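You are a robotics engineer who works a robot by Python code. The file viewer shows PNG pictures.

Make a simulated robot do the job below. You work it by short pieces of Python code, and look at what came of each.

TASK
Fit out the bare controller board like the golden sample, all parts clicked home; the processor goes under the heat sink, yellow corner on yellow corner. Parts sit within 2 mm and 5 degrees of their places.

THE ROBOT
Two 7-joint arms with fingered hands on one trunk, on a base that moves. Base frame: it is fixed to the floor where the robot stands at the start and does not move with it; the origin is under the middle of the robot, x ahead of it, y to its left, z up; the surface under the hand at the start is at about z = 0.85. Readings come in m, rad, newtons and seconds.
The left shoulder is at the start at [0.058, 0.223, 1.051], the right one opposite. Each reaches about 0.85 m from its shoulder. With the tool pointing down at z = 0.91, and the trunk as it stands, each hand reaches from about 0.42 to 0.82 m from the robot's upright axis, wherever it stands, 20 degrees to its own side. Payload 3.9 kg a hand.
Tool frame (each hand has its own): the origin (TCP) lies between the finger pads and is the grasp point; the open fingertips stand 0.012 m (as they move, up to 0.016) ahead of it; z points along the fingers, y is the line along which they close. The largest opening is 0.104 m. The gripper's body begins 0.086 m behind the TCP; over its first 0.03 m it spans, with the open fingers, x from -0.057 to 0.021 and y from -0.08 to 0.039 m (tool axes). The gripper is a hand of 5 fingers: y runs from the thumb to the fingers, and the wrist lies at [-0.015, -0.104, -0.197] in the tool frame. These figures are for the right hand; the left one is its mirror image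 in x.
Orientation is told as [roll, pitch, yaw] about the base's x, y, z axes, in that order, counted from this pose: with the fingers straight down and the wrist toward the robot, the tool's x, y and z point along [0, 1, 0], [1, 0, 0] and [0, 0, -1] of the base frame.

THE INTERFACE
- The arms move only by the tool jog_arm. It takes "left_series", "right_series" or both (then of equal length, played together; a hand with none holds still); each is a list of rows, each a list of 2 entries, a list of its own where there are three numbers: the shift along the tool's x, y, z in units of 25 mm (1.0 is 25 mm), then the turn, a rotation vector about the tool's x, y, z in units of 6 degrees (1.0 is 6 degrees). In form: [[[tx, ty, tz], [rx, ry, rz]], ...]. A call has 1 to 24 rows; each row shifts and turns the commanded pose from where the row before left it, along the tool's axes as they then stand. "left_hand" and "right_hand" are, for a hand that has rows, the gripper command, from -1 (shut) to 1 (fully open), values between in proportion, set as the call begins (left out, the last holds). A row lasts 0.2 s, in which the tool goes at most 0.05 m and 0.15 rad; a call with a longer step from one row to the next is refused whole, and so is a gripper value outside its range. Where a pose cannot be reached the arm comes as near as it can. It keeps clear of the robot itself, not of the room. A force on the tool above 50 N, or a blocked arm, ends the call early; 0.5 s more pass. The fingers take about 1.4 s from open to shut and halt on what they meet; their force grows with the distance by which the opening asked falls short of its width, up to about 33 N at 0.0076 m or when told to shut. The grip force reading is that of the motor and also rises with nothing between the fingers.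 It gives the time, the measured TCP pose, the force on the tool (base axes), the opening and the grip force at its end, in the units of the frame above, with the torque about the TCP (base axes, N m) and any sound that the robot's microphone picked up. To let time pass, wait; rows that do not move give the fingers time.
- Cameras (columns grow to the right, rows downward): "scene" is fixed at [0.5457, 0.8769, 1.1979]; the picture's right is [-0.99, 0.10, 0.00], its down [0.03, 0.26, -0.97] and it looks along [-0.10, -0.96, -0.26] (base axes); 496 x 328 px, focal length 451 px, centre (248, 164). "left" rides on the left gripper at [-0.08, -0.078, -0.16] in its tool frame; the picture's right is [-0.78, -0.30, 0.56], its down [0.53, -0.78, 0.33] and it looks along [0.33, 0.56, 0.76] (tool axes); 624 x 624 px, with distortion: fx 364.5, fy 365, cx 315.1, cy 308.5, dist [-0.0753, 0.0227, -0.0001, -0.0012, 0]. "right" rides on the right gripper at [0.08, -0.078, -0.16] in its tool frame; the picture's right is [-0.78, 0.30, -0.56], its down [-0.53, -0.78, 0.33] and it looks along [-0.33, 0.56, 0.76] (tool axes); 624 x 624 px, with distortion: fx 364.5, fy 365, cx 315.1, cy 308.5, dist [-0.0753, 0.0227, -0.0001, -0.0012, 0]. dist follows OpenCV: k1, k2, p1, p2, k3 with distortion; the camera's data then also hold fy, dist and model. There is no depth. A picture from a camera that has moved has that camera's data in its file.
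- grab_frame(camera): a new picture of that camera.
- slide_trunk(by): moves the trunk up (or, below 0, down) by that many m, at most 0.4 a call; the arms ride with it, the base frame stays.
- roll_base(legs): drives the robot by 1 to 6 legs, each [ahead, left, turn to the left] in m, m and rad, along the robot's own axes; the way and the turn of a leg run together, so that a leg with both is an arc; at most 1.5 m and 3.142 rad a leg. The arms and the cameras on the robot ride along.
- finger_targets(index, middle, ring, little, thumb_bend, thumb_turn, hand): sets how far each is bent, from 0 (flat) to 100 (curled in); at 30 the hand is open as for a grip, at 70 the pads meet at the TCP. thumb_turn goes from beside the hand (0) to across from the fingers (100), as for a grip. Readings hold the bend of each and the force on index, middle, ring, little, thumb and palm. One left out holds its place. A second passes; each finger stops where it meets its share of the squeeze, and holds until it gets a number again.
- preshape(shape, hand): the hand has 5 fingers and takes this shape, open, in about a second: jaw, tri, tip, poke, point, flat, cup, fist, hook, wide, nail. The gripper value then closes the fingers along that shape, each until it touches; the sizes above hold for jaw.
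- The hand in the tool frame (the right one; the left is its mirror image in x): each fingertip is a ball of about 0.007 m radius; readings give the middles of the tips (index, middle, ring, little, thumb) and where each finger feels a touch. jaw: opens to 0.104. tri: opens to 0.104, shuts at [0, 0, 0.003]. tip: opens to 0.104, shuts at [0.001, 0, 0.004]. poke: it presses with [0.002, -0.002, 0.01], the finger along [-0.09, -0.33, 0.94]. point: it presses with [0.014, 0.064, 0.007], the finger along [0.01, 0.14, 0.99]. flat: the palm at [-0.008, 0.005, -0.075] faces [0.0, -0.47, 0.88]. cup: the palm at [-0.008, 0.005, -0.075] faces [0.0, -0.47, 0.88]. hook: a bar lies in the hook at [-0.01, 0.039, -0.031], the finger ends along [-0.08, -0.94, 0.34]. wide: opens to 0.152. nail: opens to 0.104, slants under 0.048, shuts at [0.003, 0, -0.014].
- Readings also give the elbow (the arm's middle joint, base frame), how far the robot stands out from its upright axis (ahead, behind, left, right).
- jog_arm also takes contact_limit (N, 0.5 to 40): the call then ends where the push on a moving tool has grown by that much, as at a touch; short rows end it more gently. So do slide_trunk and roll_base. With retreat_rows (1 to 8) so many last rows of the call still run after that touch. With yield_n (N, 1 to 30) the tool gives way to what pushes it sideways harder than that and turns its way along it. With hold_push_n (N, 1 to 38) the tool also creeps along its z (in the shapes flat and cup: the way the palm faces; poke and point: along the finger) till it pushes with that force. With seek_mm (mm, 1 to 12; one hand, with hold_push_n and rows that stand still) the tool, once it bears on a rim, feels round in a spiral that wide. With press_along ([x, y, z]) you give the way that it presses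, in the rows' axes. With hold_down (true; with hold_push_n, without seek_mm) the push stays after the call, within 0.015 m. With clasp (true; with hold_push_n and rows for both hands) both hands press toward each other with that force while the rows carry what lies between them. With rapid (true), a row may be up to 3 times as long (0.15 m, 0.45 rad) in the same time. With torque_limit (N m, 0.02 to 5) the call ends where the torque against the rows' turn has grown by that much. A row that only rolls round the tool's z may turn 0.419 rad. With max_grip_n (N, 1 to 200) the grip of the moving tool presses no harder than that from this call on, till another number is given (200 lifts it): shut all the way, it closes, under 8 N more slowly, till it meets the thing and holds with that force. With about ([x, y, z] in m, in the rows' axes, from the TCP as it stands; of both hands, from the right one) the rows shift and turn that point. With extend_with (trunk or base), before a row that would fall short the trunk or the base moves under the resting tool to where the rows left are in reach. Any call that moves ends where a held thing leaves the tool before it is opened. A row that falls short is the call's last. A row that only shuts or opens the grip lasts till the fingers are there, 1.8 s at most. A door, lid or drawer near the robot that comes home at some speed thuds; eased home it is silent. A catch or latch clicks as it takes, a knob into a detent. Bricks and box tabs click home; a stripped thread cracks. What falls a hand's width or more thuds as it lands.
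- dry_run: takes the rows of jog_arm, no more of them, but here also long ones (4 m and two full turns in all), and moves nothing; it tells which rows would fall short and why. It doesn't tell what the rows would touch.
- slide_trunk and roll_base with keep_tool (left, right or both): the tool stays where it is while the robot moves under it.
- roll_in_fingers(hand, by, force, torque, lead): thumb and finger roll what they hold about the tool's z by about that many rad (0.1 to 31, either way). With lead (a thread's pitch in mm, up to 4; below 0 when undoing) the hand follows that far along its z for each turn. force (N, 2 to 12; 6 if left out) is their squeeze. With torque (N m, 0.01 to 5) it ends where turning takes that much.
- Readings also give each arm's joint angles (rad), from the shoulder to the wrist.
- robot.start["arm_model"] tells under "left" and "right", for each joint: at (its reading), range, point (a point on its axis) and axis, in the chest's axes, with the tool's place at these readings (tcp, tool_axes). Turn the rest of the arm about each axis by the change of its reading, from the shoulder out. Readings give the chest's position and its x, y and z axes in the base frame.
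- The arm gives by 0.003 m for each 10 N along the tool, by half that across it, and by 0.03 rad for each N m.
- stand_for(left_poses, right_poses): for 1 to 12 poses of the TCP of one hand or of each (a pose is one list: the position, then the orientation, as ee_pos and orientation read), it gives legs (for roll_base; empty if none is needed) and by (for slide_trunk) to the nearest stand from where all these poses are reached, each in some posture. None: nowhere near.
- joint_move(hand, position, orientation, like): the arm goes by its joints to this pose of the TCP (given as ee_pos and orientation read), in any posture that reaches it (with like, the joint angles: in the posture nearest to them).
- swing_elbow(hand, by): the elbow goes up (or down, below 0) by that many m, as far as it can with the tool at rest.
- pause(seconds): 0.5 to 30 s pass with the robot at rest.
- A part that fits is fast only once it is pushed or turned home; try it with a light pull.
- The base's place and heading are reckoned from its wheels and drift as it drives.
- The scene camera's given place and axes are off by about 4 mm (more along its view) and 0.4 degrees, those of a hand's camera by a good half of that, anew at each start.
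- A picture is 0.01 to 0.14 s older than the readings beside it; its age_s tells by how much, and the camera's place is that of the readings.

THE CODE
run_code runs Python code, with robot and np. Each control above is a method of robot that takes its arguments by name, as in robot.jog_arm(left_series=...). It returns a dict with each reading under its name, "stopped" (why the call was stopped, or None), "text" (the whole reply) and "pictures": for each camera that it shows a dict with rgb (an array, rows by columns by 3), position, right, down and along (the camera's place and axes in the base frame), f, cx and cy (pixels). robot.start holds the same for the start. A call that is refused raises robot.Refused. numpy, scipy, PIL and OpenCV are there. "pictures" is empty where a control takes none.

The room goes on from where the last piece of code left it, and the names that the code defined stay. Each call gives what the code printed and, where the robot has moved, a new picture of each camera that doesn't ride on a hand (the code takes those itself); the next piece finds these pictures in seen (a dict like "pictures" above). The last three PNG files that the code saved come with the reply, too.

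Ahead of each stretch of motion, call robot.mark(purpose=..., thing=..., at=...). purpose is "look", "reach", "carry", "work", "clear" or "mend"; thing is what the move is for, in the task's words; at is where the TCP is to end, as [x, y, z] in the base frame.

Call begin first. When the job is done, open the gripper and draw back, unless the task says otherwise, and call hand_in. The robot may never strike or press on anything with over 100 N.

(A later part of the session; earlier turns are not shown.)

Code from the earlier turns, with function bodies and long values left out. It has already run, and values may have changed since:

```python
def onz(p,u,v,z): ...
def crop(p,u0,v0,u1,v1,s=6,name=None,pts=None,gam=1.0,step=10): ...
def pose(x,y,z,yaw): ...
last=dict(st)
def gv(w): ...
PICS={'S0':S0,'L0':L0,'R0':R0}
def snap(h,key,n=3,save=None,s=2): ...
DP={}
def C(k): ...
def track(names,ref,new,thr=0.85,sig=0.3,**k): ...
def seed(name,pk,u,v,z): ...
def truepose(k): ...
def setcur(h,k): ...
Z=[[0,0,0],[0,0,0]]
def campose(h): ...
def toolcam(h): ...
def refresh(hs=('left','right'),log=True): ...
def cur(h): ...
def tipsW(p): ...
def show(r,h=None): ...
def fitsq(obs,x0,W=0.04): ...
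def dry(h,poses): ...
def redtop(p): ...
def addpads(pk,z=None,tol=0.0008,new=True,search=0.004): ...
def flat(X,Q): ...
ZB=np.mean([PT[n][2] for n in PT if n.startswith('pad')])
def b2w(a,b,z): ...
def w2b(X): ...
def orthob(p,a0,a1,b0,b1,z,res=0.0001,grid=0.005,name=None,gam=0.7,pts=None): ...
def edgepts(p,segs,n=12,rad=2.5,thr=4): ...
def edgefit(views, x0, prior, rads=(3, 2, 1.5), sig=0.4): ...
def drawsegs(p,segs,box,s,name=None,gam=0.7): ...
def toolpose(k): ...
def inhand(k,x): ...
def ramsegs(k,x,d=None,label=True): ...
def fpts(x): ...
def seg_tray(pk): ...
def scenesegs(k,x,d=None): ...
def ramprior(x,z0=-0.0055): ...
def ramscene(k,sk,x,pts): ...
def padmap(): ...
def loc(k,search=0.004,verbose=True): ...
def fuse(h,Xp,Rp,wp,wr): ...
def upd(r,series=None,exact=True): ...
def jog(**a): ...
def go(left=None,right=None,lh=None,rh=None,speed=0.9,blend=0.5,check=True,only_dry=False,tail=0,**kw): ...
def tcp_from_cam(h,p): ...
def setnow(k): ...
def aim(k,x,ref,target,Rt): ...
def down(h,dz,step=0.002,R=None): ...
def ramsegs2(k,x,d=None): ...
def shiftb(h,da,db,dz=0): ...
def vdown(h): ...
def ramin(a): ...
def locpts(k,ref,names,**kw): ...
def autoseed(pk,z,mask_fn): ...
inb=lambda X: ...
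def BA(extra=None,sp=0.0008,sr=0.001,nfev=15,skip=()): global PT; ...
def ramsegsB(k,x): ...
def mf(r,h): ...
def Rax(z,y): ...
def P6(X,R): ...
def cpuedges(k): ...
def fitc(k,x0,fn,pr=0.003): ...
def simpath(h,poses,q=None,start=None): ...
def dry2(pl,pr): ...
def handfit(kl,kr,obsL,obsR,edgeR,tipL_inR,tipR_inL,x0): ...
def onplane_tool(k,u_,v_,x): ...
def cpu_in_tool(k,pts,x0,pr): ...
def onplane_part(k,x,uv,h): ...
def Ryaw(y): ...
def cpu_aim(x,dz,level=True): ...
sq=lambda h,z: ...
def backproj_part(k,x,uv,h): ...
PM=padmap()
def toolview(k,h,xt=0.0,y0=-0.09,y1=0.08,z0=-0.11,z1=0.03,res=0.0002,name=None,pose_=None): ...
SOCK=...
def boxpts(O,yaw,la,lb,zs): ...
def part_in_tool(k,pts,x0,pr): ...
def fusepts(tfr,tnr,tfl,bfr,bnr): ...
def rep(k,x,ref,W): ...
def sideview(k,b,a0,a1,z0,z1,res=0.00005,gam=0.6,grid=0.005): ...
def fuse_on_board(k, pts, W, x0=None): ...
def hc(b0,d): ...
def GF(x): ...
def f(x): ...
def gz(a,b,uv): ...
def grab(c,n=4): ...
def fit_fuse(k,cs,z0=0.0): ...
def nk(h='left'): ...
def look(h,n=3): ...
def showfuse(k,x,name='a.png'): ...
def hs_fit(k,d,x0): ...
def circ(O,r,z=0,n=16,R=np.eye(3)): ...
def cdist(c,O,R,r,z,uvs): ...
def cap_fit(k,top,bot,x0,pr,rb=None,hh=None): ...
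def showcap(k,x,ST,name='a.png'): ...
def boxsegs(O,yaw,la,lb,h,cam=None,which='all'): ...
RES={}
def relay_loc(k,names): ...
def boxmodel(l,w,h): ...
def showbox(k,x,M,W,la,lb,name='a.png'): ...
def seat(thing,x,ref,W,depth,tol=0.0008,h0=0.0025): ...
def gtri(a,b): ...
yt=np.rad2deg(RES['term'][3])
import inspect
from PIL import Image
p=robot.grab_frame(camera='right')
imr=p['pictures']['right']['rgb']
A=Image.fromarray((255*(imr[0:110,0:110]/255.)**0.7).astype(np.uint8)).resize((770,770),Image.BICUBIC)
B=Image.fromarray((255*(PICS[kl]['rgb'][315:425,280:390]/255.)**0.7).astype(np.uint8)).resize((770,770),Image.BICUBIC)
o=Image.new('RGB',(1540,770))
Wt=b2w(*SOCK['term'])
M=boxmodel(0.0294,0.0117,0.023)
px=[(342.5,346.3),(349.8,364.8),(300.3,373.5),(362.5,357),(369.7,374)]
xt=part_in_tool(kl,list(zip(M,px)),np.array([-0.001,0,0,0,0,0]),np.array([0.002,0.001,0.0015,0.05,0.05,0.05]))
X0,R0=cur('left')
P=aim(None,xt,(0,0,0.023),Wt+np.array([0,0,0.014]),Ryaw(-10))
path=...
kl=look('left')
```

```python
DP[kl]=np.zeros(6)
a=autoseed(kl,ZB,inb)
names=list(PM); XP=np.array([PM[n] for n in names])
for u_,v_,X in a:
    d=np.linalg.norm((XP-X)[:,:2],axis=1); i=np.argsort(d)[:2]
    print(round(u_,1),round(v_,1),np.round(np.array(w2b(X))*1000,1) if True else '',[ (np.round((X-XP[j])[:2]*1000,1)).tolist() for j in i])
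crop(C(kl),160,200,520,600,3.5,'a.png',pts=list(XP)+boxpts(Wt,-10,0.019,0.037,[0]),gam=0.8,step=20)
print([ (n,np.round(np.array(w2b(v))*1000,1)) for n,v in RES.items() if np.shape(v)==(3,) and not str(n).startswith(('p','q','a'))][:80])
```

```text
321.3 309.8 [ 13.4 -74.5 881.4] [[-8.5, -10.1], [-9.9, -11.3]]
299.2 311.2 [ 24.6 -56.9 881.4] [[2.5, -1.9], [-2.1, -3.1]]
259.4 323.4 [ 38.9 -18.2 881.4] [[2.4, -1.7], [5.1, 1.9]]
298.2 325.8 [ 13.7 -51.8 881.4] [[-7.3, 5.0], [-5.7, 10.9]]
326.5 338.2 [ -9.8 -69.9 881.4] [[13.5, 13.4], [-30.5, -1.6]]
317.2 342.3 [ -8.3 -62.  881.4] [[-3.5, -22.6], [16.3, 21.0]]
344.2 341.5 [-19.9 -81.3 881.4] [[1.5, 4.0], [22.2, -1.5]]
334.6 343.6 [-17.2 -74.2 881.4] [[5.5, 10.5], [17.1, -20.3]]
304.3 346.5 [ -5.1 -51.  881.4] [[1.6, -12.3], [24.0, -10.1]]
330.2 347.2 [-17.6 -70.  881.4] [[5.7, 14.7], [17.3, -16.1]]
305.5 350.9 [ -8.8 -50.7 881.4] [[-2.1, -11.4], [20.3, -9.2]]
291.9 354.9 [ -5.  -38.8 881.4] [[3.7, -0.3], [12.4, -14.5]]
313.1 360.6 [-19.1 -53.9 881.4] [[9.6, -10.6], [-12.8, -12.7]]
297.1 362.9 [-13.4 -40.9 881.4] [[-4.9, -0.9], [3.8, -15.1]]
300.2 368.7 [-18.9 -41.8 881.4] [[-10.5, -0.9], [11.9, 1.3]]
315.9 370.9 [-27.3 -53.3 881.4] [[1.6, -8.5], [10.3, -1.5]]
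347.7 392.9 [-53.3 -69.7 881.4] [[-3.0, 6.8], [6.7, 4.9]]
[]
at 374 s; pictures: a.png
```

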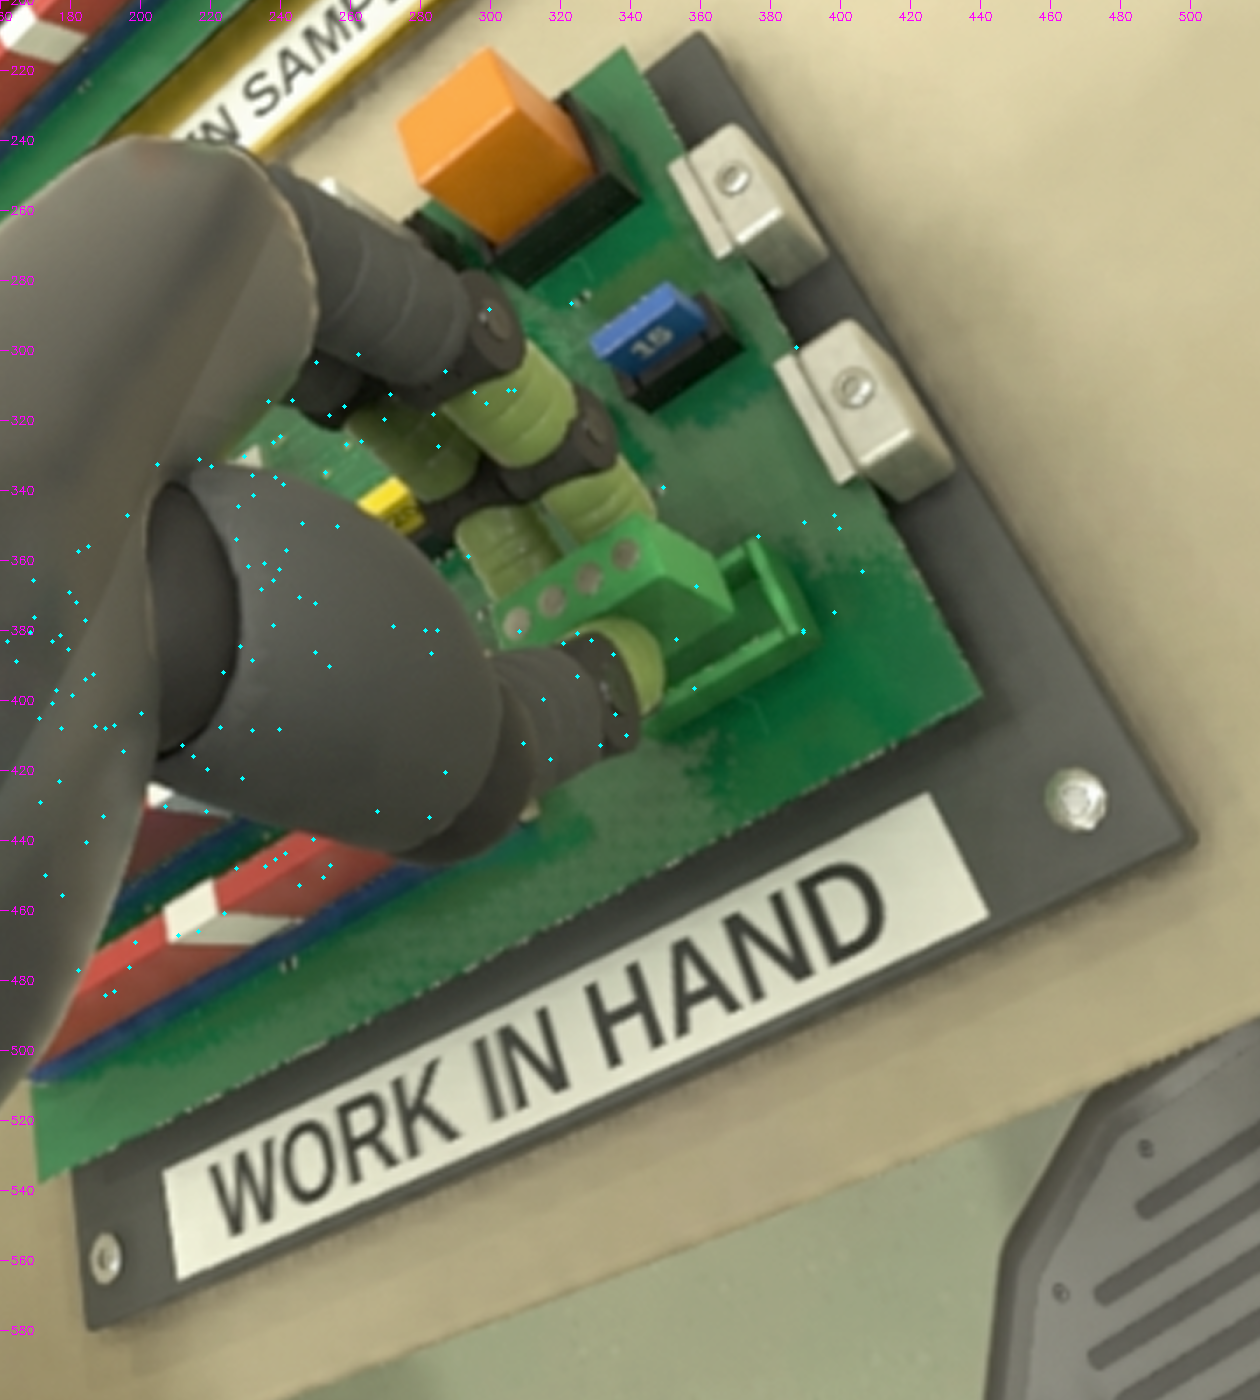

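```python
DP[kl]=np.zeros(6); setnow(kl)
for uv in [(375,353.2),(388.2,380.3),(384.0,381.5)]:
    print(uv,np.round(np.array(w2b(onz(C(kl),*uv,0.8924)))*1000,1))
for uv in [(394.6,383.5),(345,411.5),(440.5,398.3),(338.5,213.2),(171.5,538.5)]:
    print(uv,np.round(np.array(w2b(onz(C(kl),*uv,ZB)))*1000,1))
d=rep(kl,xt,(0,0,0.023),Wt)
O,R=inhand(kl,xt)
crop(C(kl),330,335,410,420,12,'a.png',gam=0.6,pts=[O+R@np.array(q) for q in M]+boxpts(Wt,-10,0.019,0.037,[0,ZB-0.8924])+boxpts(Wt,-10,0.0146,0.0328,[0]),step=5)
```

```text
(375, 353.2) [ -45.  -100.9  892.4]
(388.2, 380.3) [ -64.  -101.1  892.4]
(384.0, 381.5) [-63.4 -98.5 892.4]
(394.6, 383.5) [ -63.5 -100.6  881.4]
(345, 411.5) [-63.2 -63.2 881.4]
(440.5, 398.3) [ -84.2 -120.8  881.4]
(338.5, 213.2) [  83.3 -120.7  881.4]
(171.5, 538.5) [-84.8 116.3 881.4]
tip rel. target (a,b,z) [ 0.68  1.47 11.99] ori [ -0.    0.2 -10. ]
at 374 s; pictures: a.png
```

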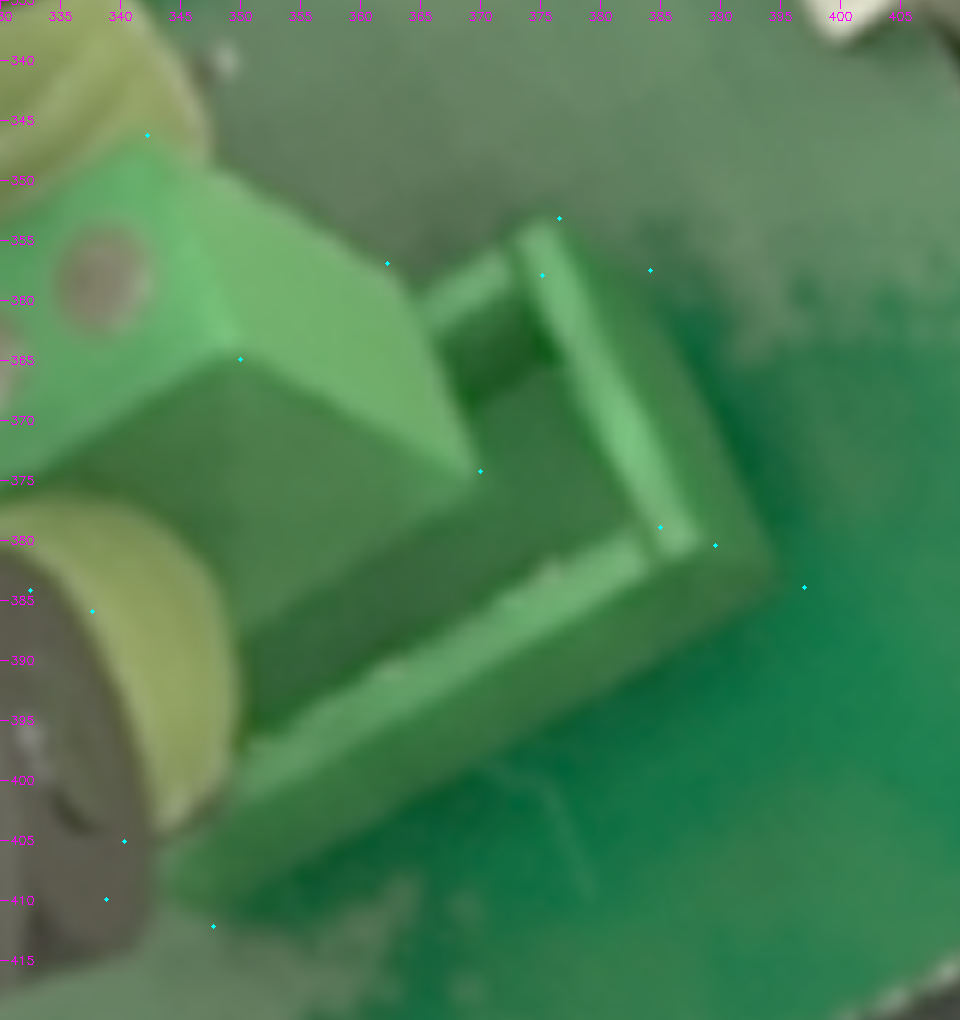

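```python
Wl=b2w(-0.0545,-0.0823,0.8924)
d=rep(kl,xt,(0,0,0.023),Wl)
robot.mark(purpose='carry',thing='terminal block',at=np.round(cur('left')[0]+np.array([0,0,-0.0095]),4).tolist())
r=jog(left_series=[shiftb('left',-d[0]/3,-d[1]/3,-0.0095/3)]*3,contact_limit=4); show(r,'left')
def look0(h):
    k=nk(h); snap(h,k,3); DP[k]=np.zeros(6); setnow(k); return k
kl=look0('left'); d=rep(kl,xt,(0,0,0.023),Wl)
O,R=inhand(kl,xt)
crop(C(kl),320,335,400,420,12,'a.png',gam=0.6,pts=[O+R@np.array(q) for q in M]+boxpts(Wl,-10,0.019,0.037,[0])+boxpts(Wl,-10,0.0146,0.0328,[0]),step=5)
```

```text
tip rel. target (a,b,z) [ 0.18  0.47 11.99] ori [ -0.    0.2 -10. ]
stopped: None t 374.6
left pos [ 316.  -100.6  917.1] ori [  0.03  -0.83 -11.09] F [1.0, 0.8, -0.2] M [-0.01, 0.0, 0.0] w 0.0083 gf 9.4 ff [4.4, 4.6, 0.0, 0.0, 9.0, 0.0]
   left_touch : [[-0.0088, 0.006, 0.0042], [0.0079, 0.0062, 0.0052], None, None, [-0.0006, -0.0053, 0.0031]]
tip rel. target (a,b,z) [-0.07 -0.52  4.33] ori [ -0.1   0.2 -10. ]
at 375 s; pictures: scene, a.png
```

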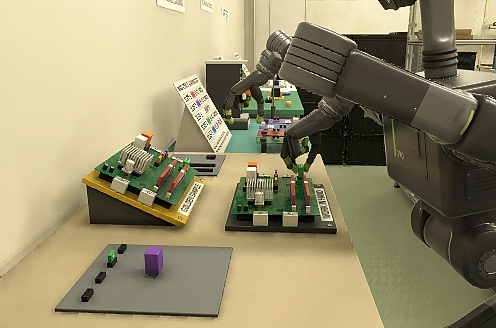

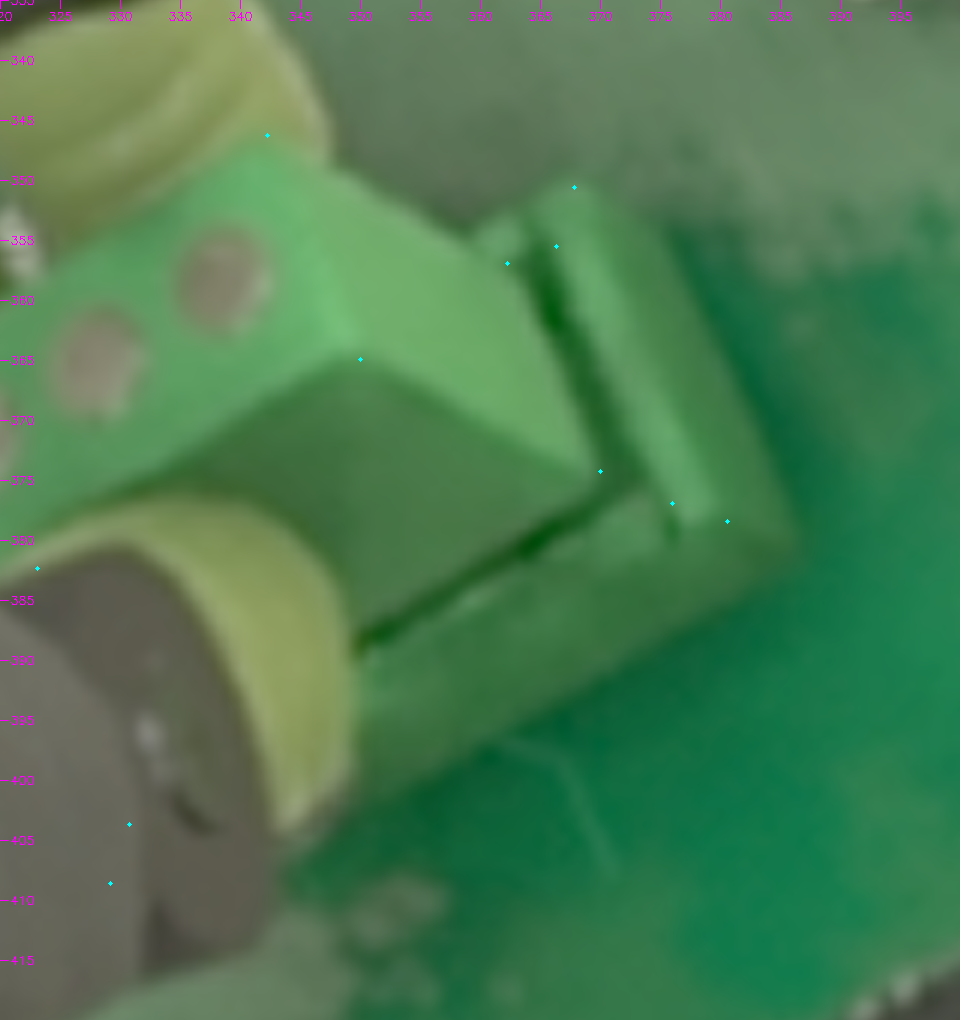

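```python
robot.mark(purpose='work',thing='terminal block',at=np.round(cur('left')[0]+np.array([0,0,-0.0125]),4).tolist())
r=jog(left_series=[shiftb('left',0,0.0004,-0.0012)]+down('left',0.014,0.002),contact_limit=3.5); show(r,'left')
kl=look0('left'); d=rep(kl,xt,(0,0,0.023),Wl)
O,R=inhand(kl,xt)
crop(C(kl),300,335,400,420,10,'a.png',gam=0.6,pts=[O+R@np.array(q) for q in M]+boxpts(Wl,-10,0.019,0.037,[0])+boxpts(Wl,-10,0.0146,0.0328,[0]),step=5)
```

```text
stopped: stopped in row 6 (left hand): the force on the tool changed by as much as was asked; the commanded pose now lies on the row's line, as far along as the tool got t 376.3
left pos [ 314.3 -100.8  911.9] ori [ -0.04  -0.91 -11.02] F [1.1, -0.1, 1.7] M [0.02, -0.01, -0.02] w 0.0089 gf 10.0 ff [4.7, 5.1, 0.1, 0.0, 9.5, 0.0]
   left_touch : [[-0.0085, 0.0066, 0.0039], [0.0096, 0.0051, 0.0039], None, None, [-0.0003, -0.0062, 0.0027]]
   stopped in row 6 (left hand) : the force on the tool changed by as much as was asked; the commanded pose now lies on the row's line, as far along as the tool got
tip rel. target (a,b,z) [-1.13 -1.52 -1.96] ori [ -0.1   0.2 -10. ]
at 376 s; pictures: scene, a.png
```

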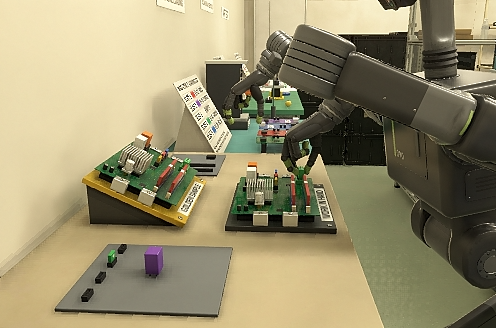

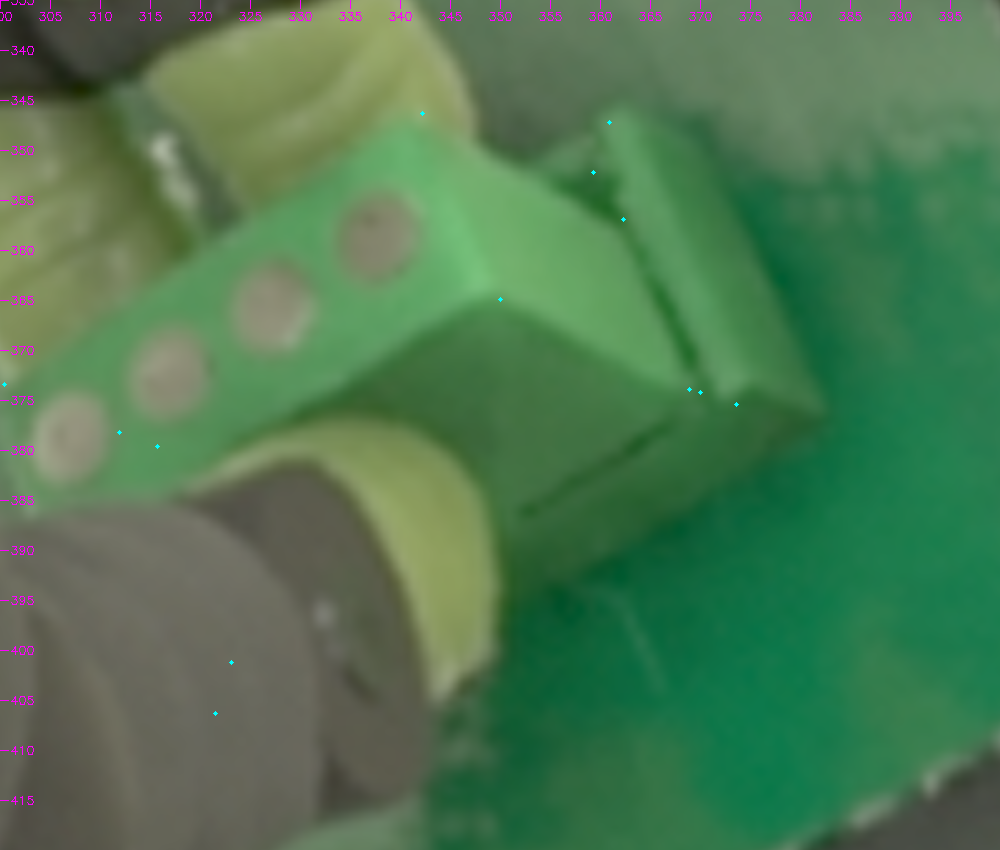

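```python
c1=np.array(w2b(onz(C(kl),361.8,345.2,0.8924))); c2=np.array(w2b(onz(C(kl),374.8,373.8,0.8924))); c3=np.array(w2b(onz(C(kl),382.5,376.5,ZB)))
print(np.round(c1*1000,1),np.round(c2*1000,1),np.round(c3*1000,1))
mid=(c1+c2)/2+np.array([0,0.0187,0]); print(np.round(mid*1000,1))
Wl2=b2w(*mid); d=rep(kl,xt,(0,0,0.023),Wl2)
crop(C(kl),335,338,390,395,18,'a.png',gam=0.8,step=5)
```

```text
[ -44.2 -101.8  892.4] [ -63.6 -101.8  892.4] [ -62.7 -101.8  881.4]
[-53.9 -83.1 892.4]
tip rel. target (a,b,z) [-1.74 -0.68 -1.96] ori [ -0.1   0.2 -10. ]
at 376 s; pictures: a.png
```

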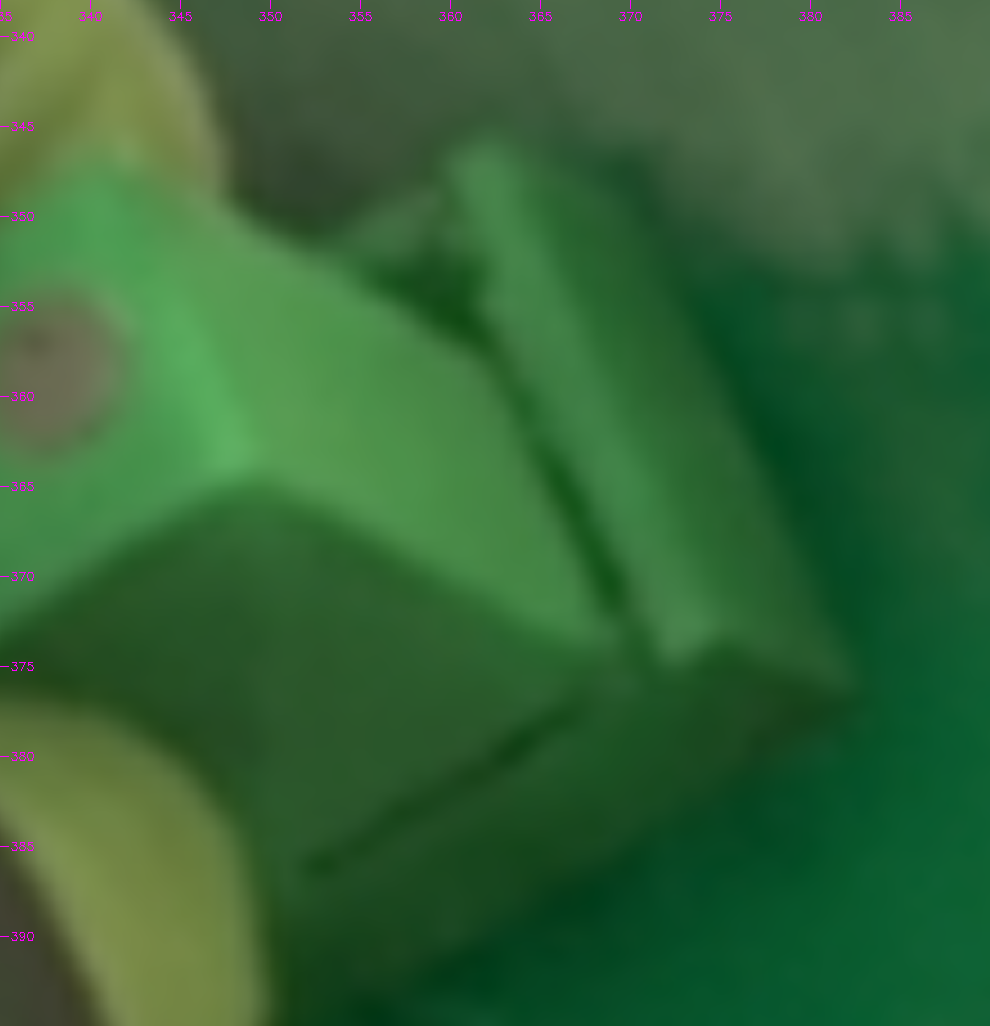

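```python
r=jog(left_series=[shiftb('left',0.0011,0.0003,0)]*2+[Z]*5,hold_push_n=3,press_along=vdown('left')); show(r,'left'); print(r['text'].split('\n')[0])
kl=look0('left'); d=rep(kl,xt,(0,0,0.023),Wl2)
O,R=inhand(kl,xt)
crop(C(kl),300,330,400,420,10,'a.png',gam=0.7,pts=[O+R@np.array(q) for q in M]+boxpts(Wl2,-10,0.019,0.0374,[0]),step=5)
```

```text
stopped: None t 377.9
left pos [ 315.3 -101.6  912.4] ori [ -0.05  -0.9  -11.05] F [-0.9, -0.6, 2.0] M [-0.01, 0.04, -0.01] w 0.009 gf 9.9 ff [4.5, 4.2, 0.1, 0.0, 10.1, 0.0]
   left_mean force : [-0.83, 0.01, 2.78]
   left_touch : [[-0.0089, 0.0066, 0.0034], [0.009, 0.0052, 0.0027], None, None, [0.0005, -0.0067, 0.0018]]
t: 377.9
tip rel. target (a,b,z) [-1.54  0.21 -1.63] ori [-0.1  0.2 -9.9]
at 378 s; pictures: scene, a.png
```

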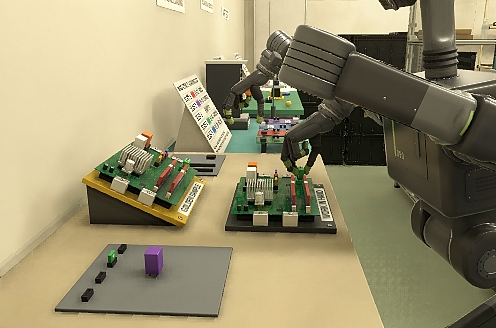

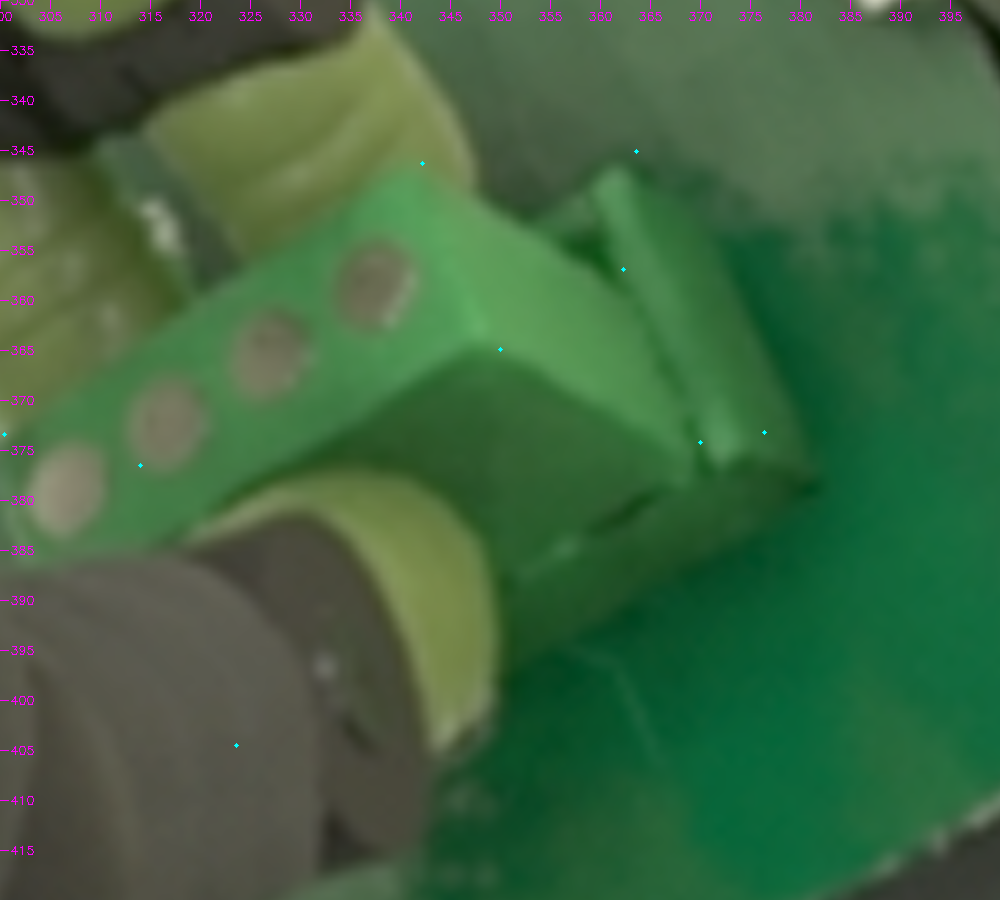

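```python
ks=[k for k in PICS if k.startswith('L')][-3:]; print(ks)
kk=nk('left'); snap('left',kk,8); DP[kk]=np.zeros(6)
ims=[]
for k in [ks[0],ks[1],kk]:
    g=PICS[k]['rgb'].astype(float); sub=g[335:400,330:390]
    lo,hi=np.percentile(sub,0.5),np.percentile(sub[...,1],99)
    q=dict(C(k)); q['rgb']=(np.clip((g-lo)/(hi-lo),0,1)**0.8*255).astype(np.uint8)
    ims.append(crop(q,335,340,387,400,11,step=5))
Image.fromarray(np.hstack(ims)).save('a.png')
print(last['left_fingertips'])
```

```text
['L89', 'L90', 'L91']
[[-0.0091, 0.0118, 0.0046], [0.009, 0.01, 0.0047], [0.0254, -0.0042, -0.0659], [0.0368, -0.0056, -0.0707], [-0.0011, -0.0129, 0.0022]]
at 378 s; pictures: a.png
```

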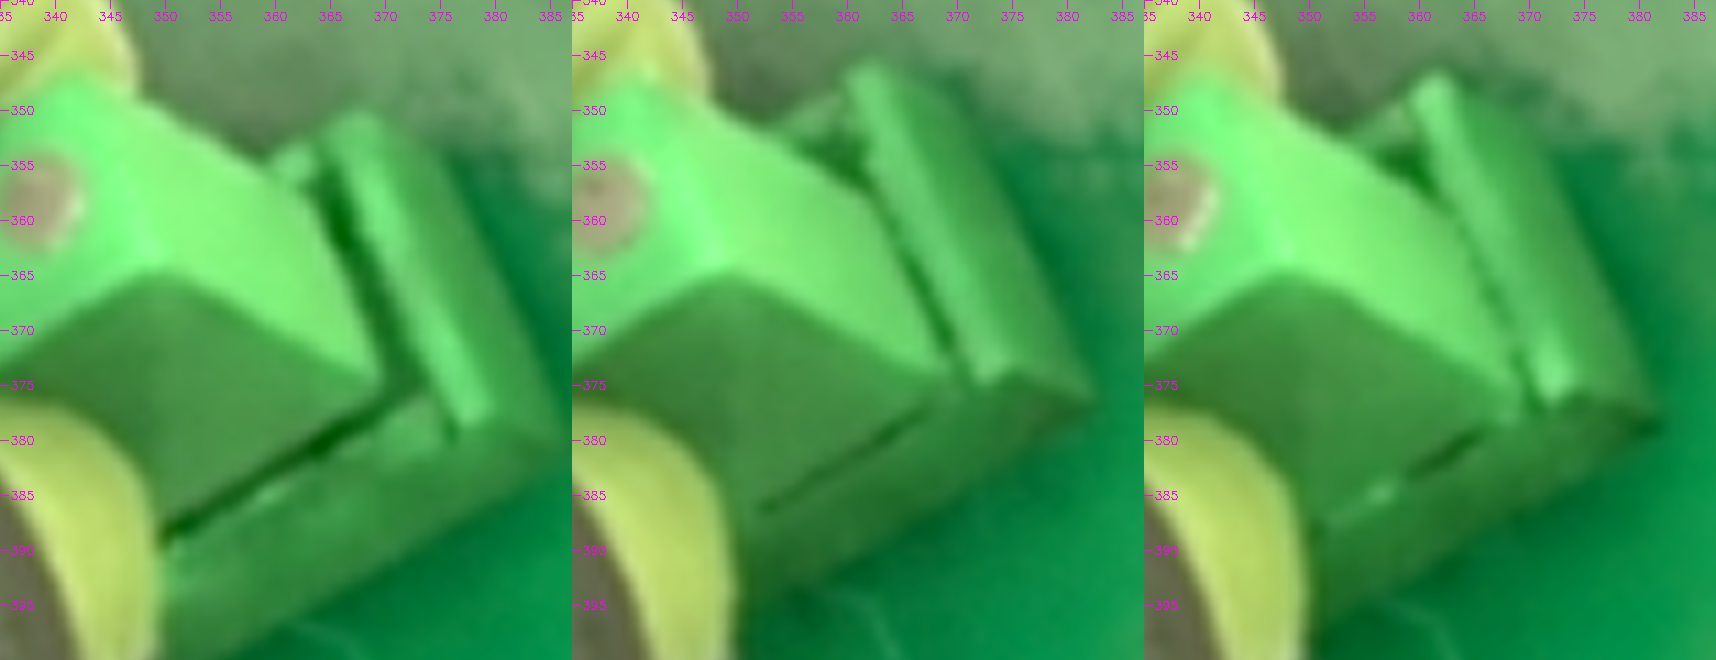

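```python
r=jog(left_series=[shiftb('left',0.0004,0.0002,0.002),shiftb('left',0.0012,0.0003,0.0)]); show(r,'left')
def chk(name='a.png'):
    global kl
    kl=nk('left'); snap('left',kl,6); DP[kl]=np.zeros(6); setnow(kl)
    g=PICS[kl]['rgb'].astype(float); sub=g[335:400,330:390]
    lo,hi=np.percentile(sub,0.5),np.percentile(sub[...,1],99)
    q=dict(C(kl)); q['rgb']=(np.clip((g-lo)/(hi-lo),0,1)**0.8*255).astype(np.uint8)
    O,R=inhand(kl,xt); rep(kl,xt,(0,0,0.023),Wl2)
    crop(q,320,335,392,405,14,name,step=5,pts=[O+R@np.array(p_) for p_ in M]+boxpts(Wl2,-10,0.019,0.0374,[0]))
chk()
```

```text
stopped: None t 378.5
left pos [ 316.6 -100.8  914.3] ori [ -0.03  -0.85 -11.02] F [0.9, 0.2, 0.0] M [0.0, 0.05, -0.01] w 0.0091 gf 10.2 ff [4.5, 4.5, 0.0, 0.0, 9.0, 0.0]
   left_touch : [[-0.0077, 0.0041, 0.0033], [0.0091, 0.0051, 0.0025], None, None, [-0.0003, -0.0068, 0.0031]]
tip rel. target (a,b,z) [-0.51  0.14 -0.88] ori [-0.   0.2 -9.9]
at 379 s; pictures: scene, a.png
```

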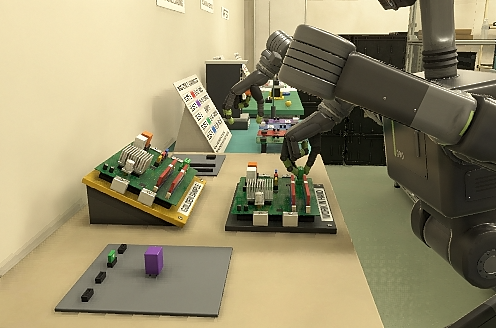

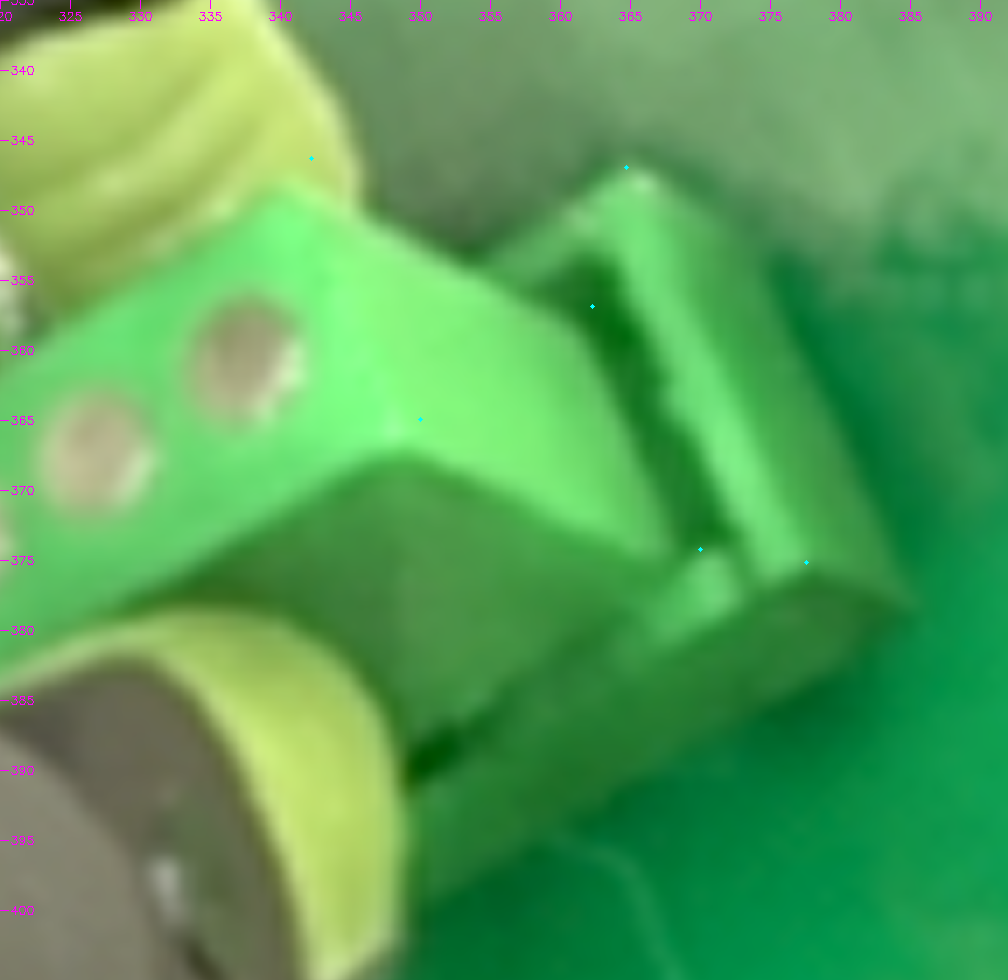

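```python
c1=np.array(w2b(onz(C(kl),365.3,347,0.8924))); c2=np.array(w2b(onz(C(kl),378,375.7,0.8924)))
mid=(c1+c2)/2+np.array([0,0.0187,0]); print(np.round(c1*1000,1),np.round(c2*1000,1),np.round(mid*1000,1))
for z in (0.8924,0.8934,0.8944):
    f1=np.array(w2b(onz(C(kl),361.3,358.5,z))); f2=np.array(w2b(onz(C(kl),368.3,375.7,z)))
    print(z,np.round(((f1+f2)/2+np.array([0,0.0148,0])-mid)*1000,1),np.round((f1-f2)*1000,1))
```

```text
[ -44.6 -102.1  892.4] [ -63.8 -101.9  892.4] [-54.2 -83.3 892.4]
0.8924 [-1.   1.2  0. ] [11.3 -0.3  0. ]
0.8934 [-1.4  0.9  1. ] [11.3 -0.3  0. ]
0.8944 [-1.9  0.5  2. ] [11.2 -0.3  0. ]
at 379 s; pictures: none, as the robot has not moved
```

```python
r=jog(left_series=[shiftb('left',0.0018,-0.0003,0.0),Z,shiftb('left',0.0004,0,-0.0015)]+down('left',0.011,0.002),contact_limit=3.5); show(r,'left')
chk()
```

```text
stopped: stopped in row 9 (left hand): the force on the tool changed by as much as was asked; the commanded pose now lies on the row's line, as far along as the tool got t 380.8
left pos [ 319.4 -100.8  904.7] ori [ -0.04  -0.9  -11.05] F [-1.5, 0.7, 0.4] M [0.02, 0.03, 0.0] w 0.009 gf 9.8 ff [4.3, 3.3, 0.0, 0.1, 10.2, 0.0]
   left_touch : [[-0.0082, 0.0047, 0.0034], [0.009, 0.0052, 0.0026], None, None, [-0.0003, -0.007, 0.0028]]
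   stopped in row 9 (left hand) : the force on the tool changed by as much as was asked; the commanded pose now lies on the row's line, as far along as the tool got
tip rel. target (a,b,z) [  3.39   1.58 -10.36] ori [ -0.1   0.2 -10. ]
at 381 s; pictures: scene, a.png
```

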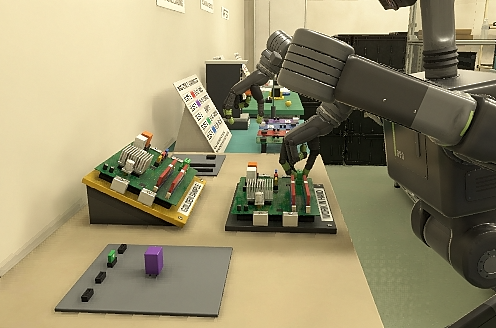

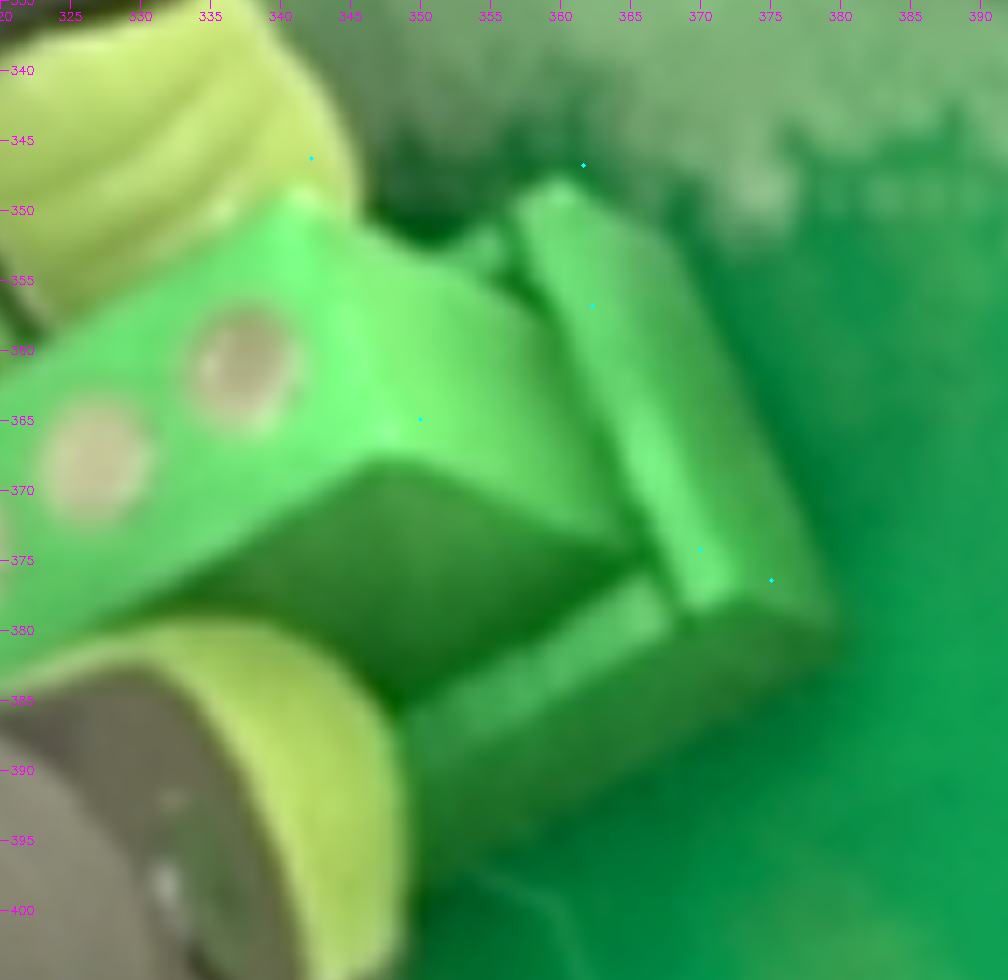

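```python
r=jog(left_series=[shiftb('left',-0.0008,-0.0003,0)]+[Z]*13,max_grip_n=15,hold_push_n=14,press_along=vdown('left')); show(r,'left')
print([l for l in r['text'].split('\n') if 'heard' in l or 'sound' in l])
chk()
```

```text
stopped: None t 383.8
left pos [ 317.9 -100.2  903.6] ori [  0.02  -1.35 -10.92] F [0.3, 2.5, 14.0] M [0.08, -0.05, 0.0] w 0.008 gf 15.1 ff [6.5, 13.9, 0.1, 0.0, 16.4, 0.0]
   left_mean force : [-1.72, 1.64, 13.38]
   left_touch : [[-0.0088, 0.0036, 0.0031], [0.0113, 0.0053, 0.0082], None, None, [-0.0003, -0.0085, 0.0024]]
   heard : snap
['heard: snap']
tip rel. target (a,b,z) [  0.96   1.77 -10.81] ori [-0.1 -0.2 -9.9]
at 384 s; pictures: scene, a.png
```

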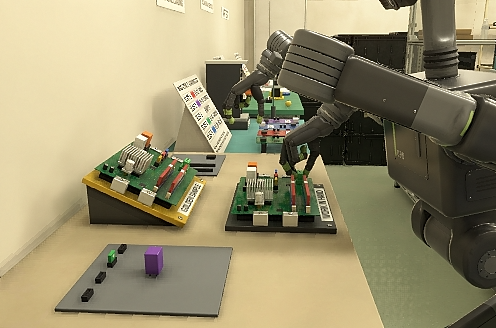

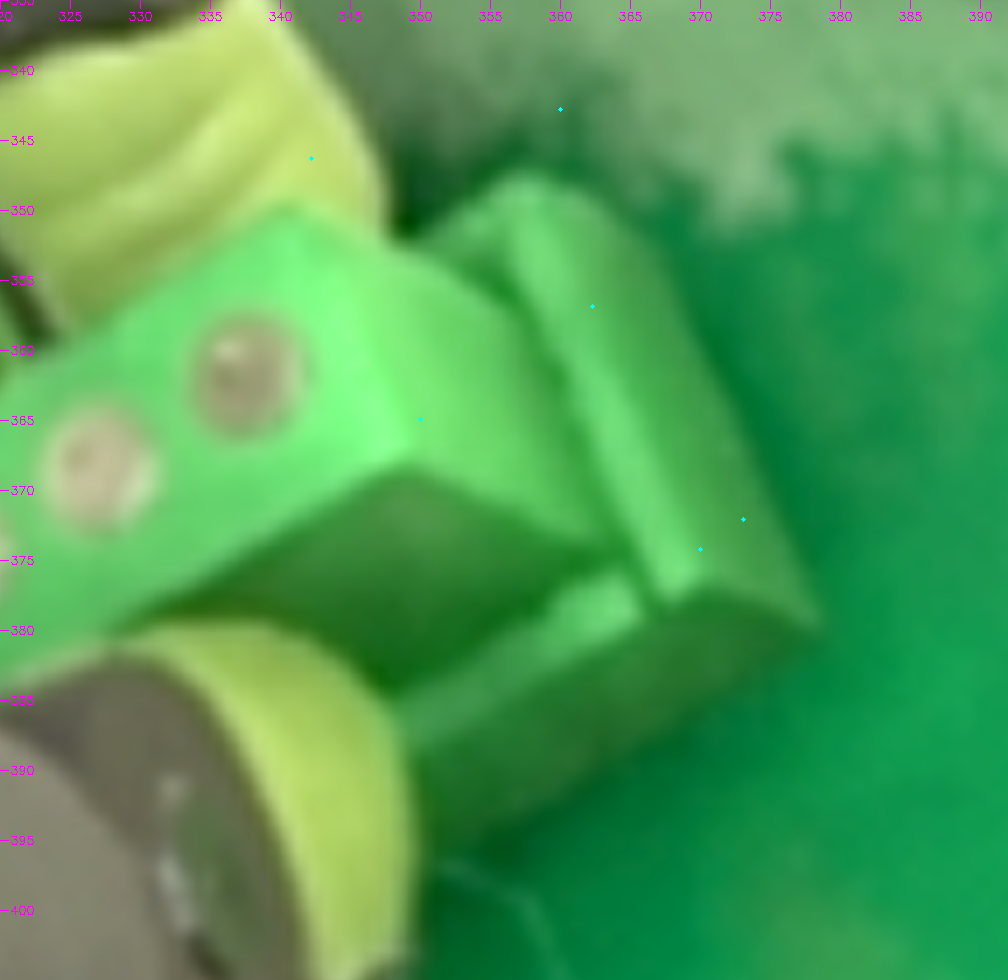

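```python
r=jog(left_series=down('left',-0.006,0.002)+[Z]*2); show(r,'left')
F=r['left_mean force'][2]
for i in range(3):
    if F<-1.5: break
    dz=min((F+2.2)/1.9,2.2)/1000
    r=jog(left_series=down('left',-dz,0.003)+[Z]*2); show(r,'left'); F=r['left_mean force'][2]
chk()
```

```text
stopped: None t 384.8
left pos [ 318.7 -100.5  903.9] ori [  0.09  -0.97 -11.15] F [-1.1, 0.4, 1.7] M [0.03, -0.03, -0.03] w 0.007 gf 15.5 ff [6.6, 9.3, 0.0, 0.1, 14.0, 0.1]
   left_mean force : [-0.95, 0.58, 0.89]
   left_touch : [[-0.0089, 0.0045, 0.0035], [0.0094, 0.0042, 0.0053], None, None, [-0.0012, -0.007, 0.0029]]
stopped: None t 385.5
left pos [ 318.6 -100.5  905.3] ori [  0.09  -0.96 -11.13] F [-0.1, 3.4, -1.9] M [0.06, -0.04, 0.01] w 0.0065 gf 14.5 ff [6.7, 7.7, 0.0, 0.0, 13.5, 0.0]
   left_mean force : [0.37, 2.43, -2.08]
   left_touch : [[-0.0092, 0.0051, 0.0025], [0.0085, 0.005, 0.0051], None, None, [-0.0011, -0.0065, 0.0027]]
tip rel. target (a,b,z) [ 1.57  1.94 -9.8 ] ori [  0.    0.1 -10. ]
at 386 s; pictures: scene, a.png
```

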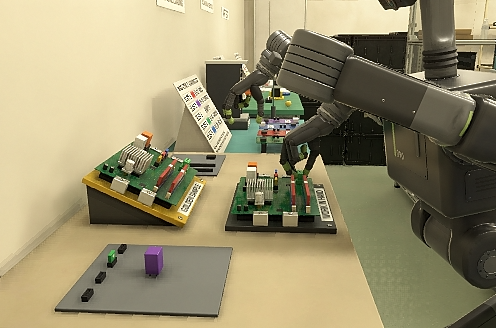

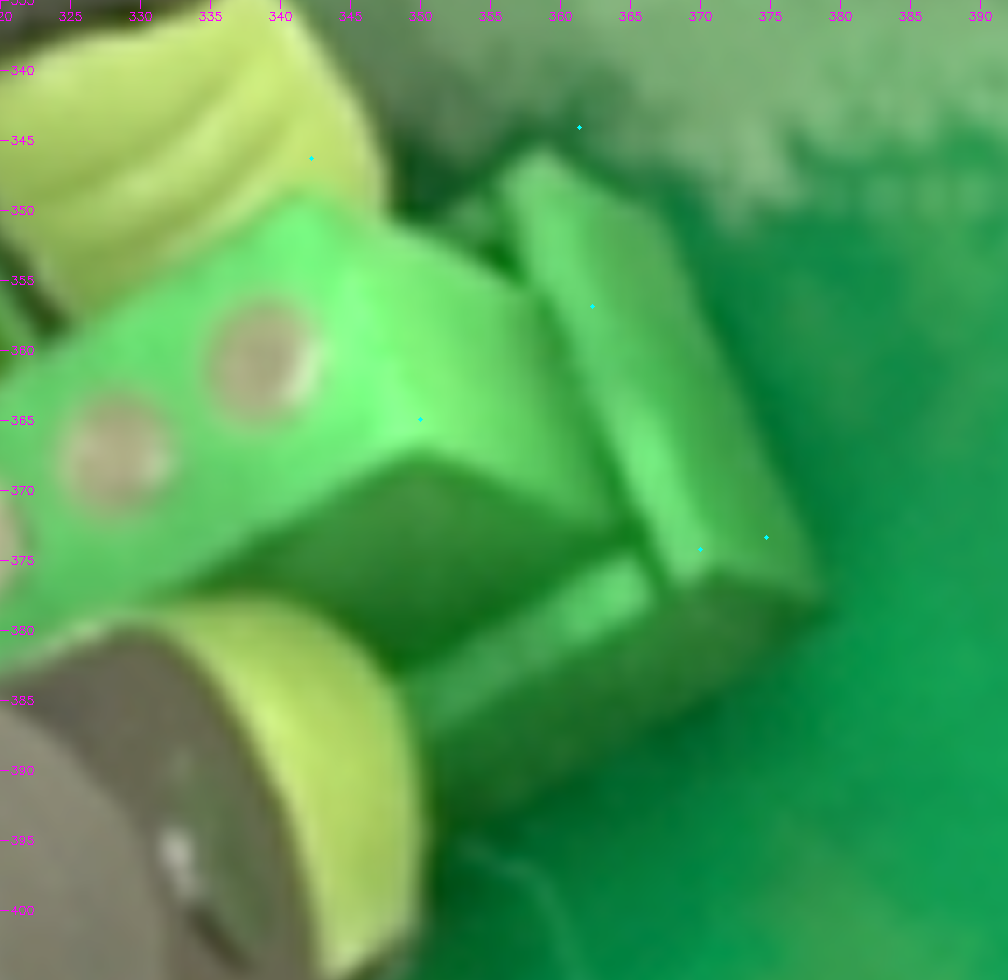

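```python
X0,R0=cur('left')
robot.mark(purpose='clear',thing='terminal block',at=[0.33,0.28,0.99])
r=jog(left_series=[shiftb('left',0,0,-0.0008),Z,Z],left_hand=gv(0.034)); show(r,'left')
if max(r['left_finger forces'])<1:
    X0,R0=cur('left')
    r=go(left=[pose(X0[0],X0[1],0.965,-10),pose(0.325,0.0,0.98,-10)],speed=0.7,lh=gv(0.06))
    kl=look('left',5)
    Image.fromarray(PICS[kl]['rgb']).resize((1248,1248),Image.BICUBIC).save('b.png')
```

```text
stopped: None t 387.5
left pos [ 318.2 -100.3  904. ] ori [  0.05  -0.86 -11.1 ] F [0.2, 0.0, 0.6] M [-0.01, -0.03, 0.01] w 0.0334 gf 0.0 ff [0.1, 0.1, 0.1, 0.1, 0.0, 0.1]
   left_mean force : [0.23, -0.19, 0.25]
stopped: None t 389.2
left pos [326.7   0.3 981.7] ori [ -0.     0.21 -10.02] F [-0.4, 0.5, -0.2] M [-0.02, 0.04, -0.01] w 0.0583 gf 0.0 ff [0.0, 0.0, 0.0, 0.1, 0.1, 0.1]
loc L97 8 of 21 shift [ 1.9  1.  -0. ] dp [-1.6 -0.8 -0.4 -0.5  0.6 -0.4] rms px 0.21
at 389 s; pictures: scene, b.png
```

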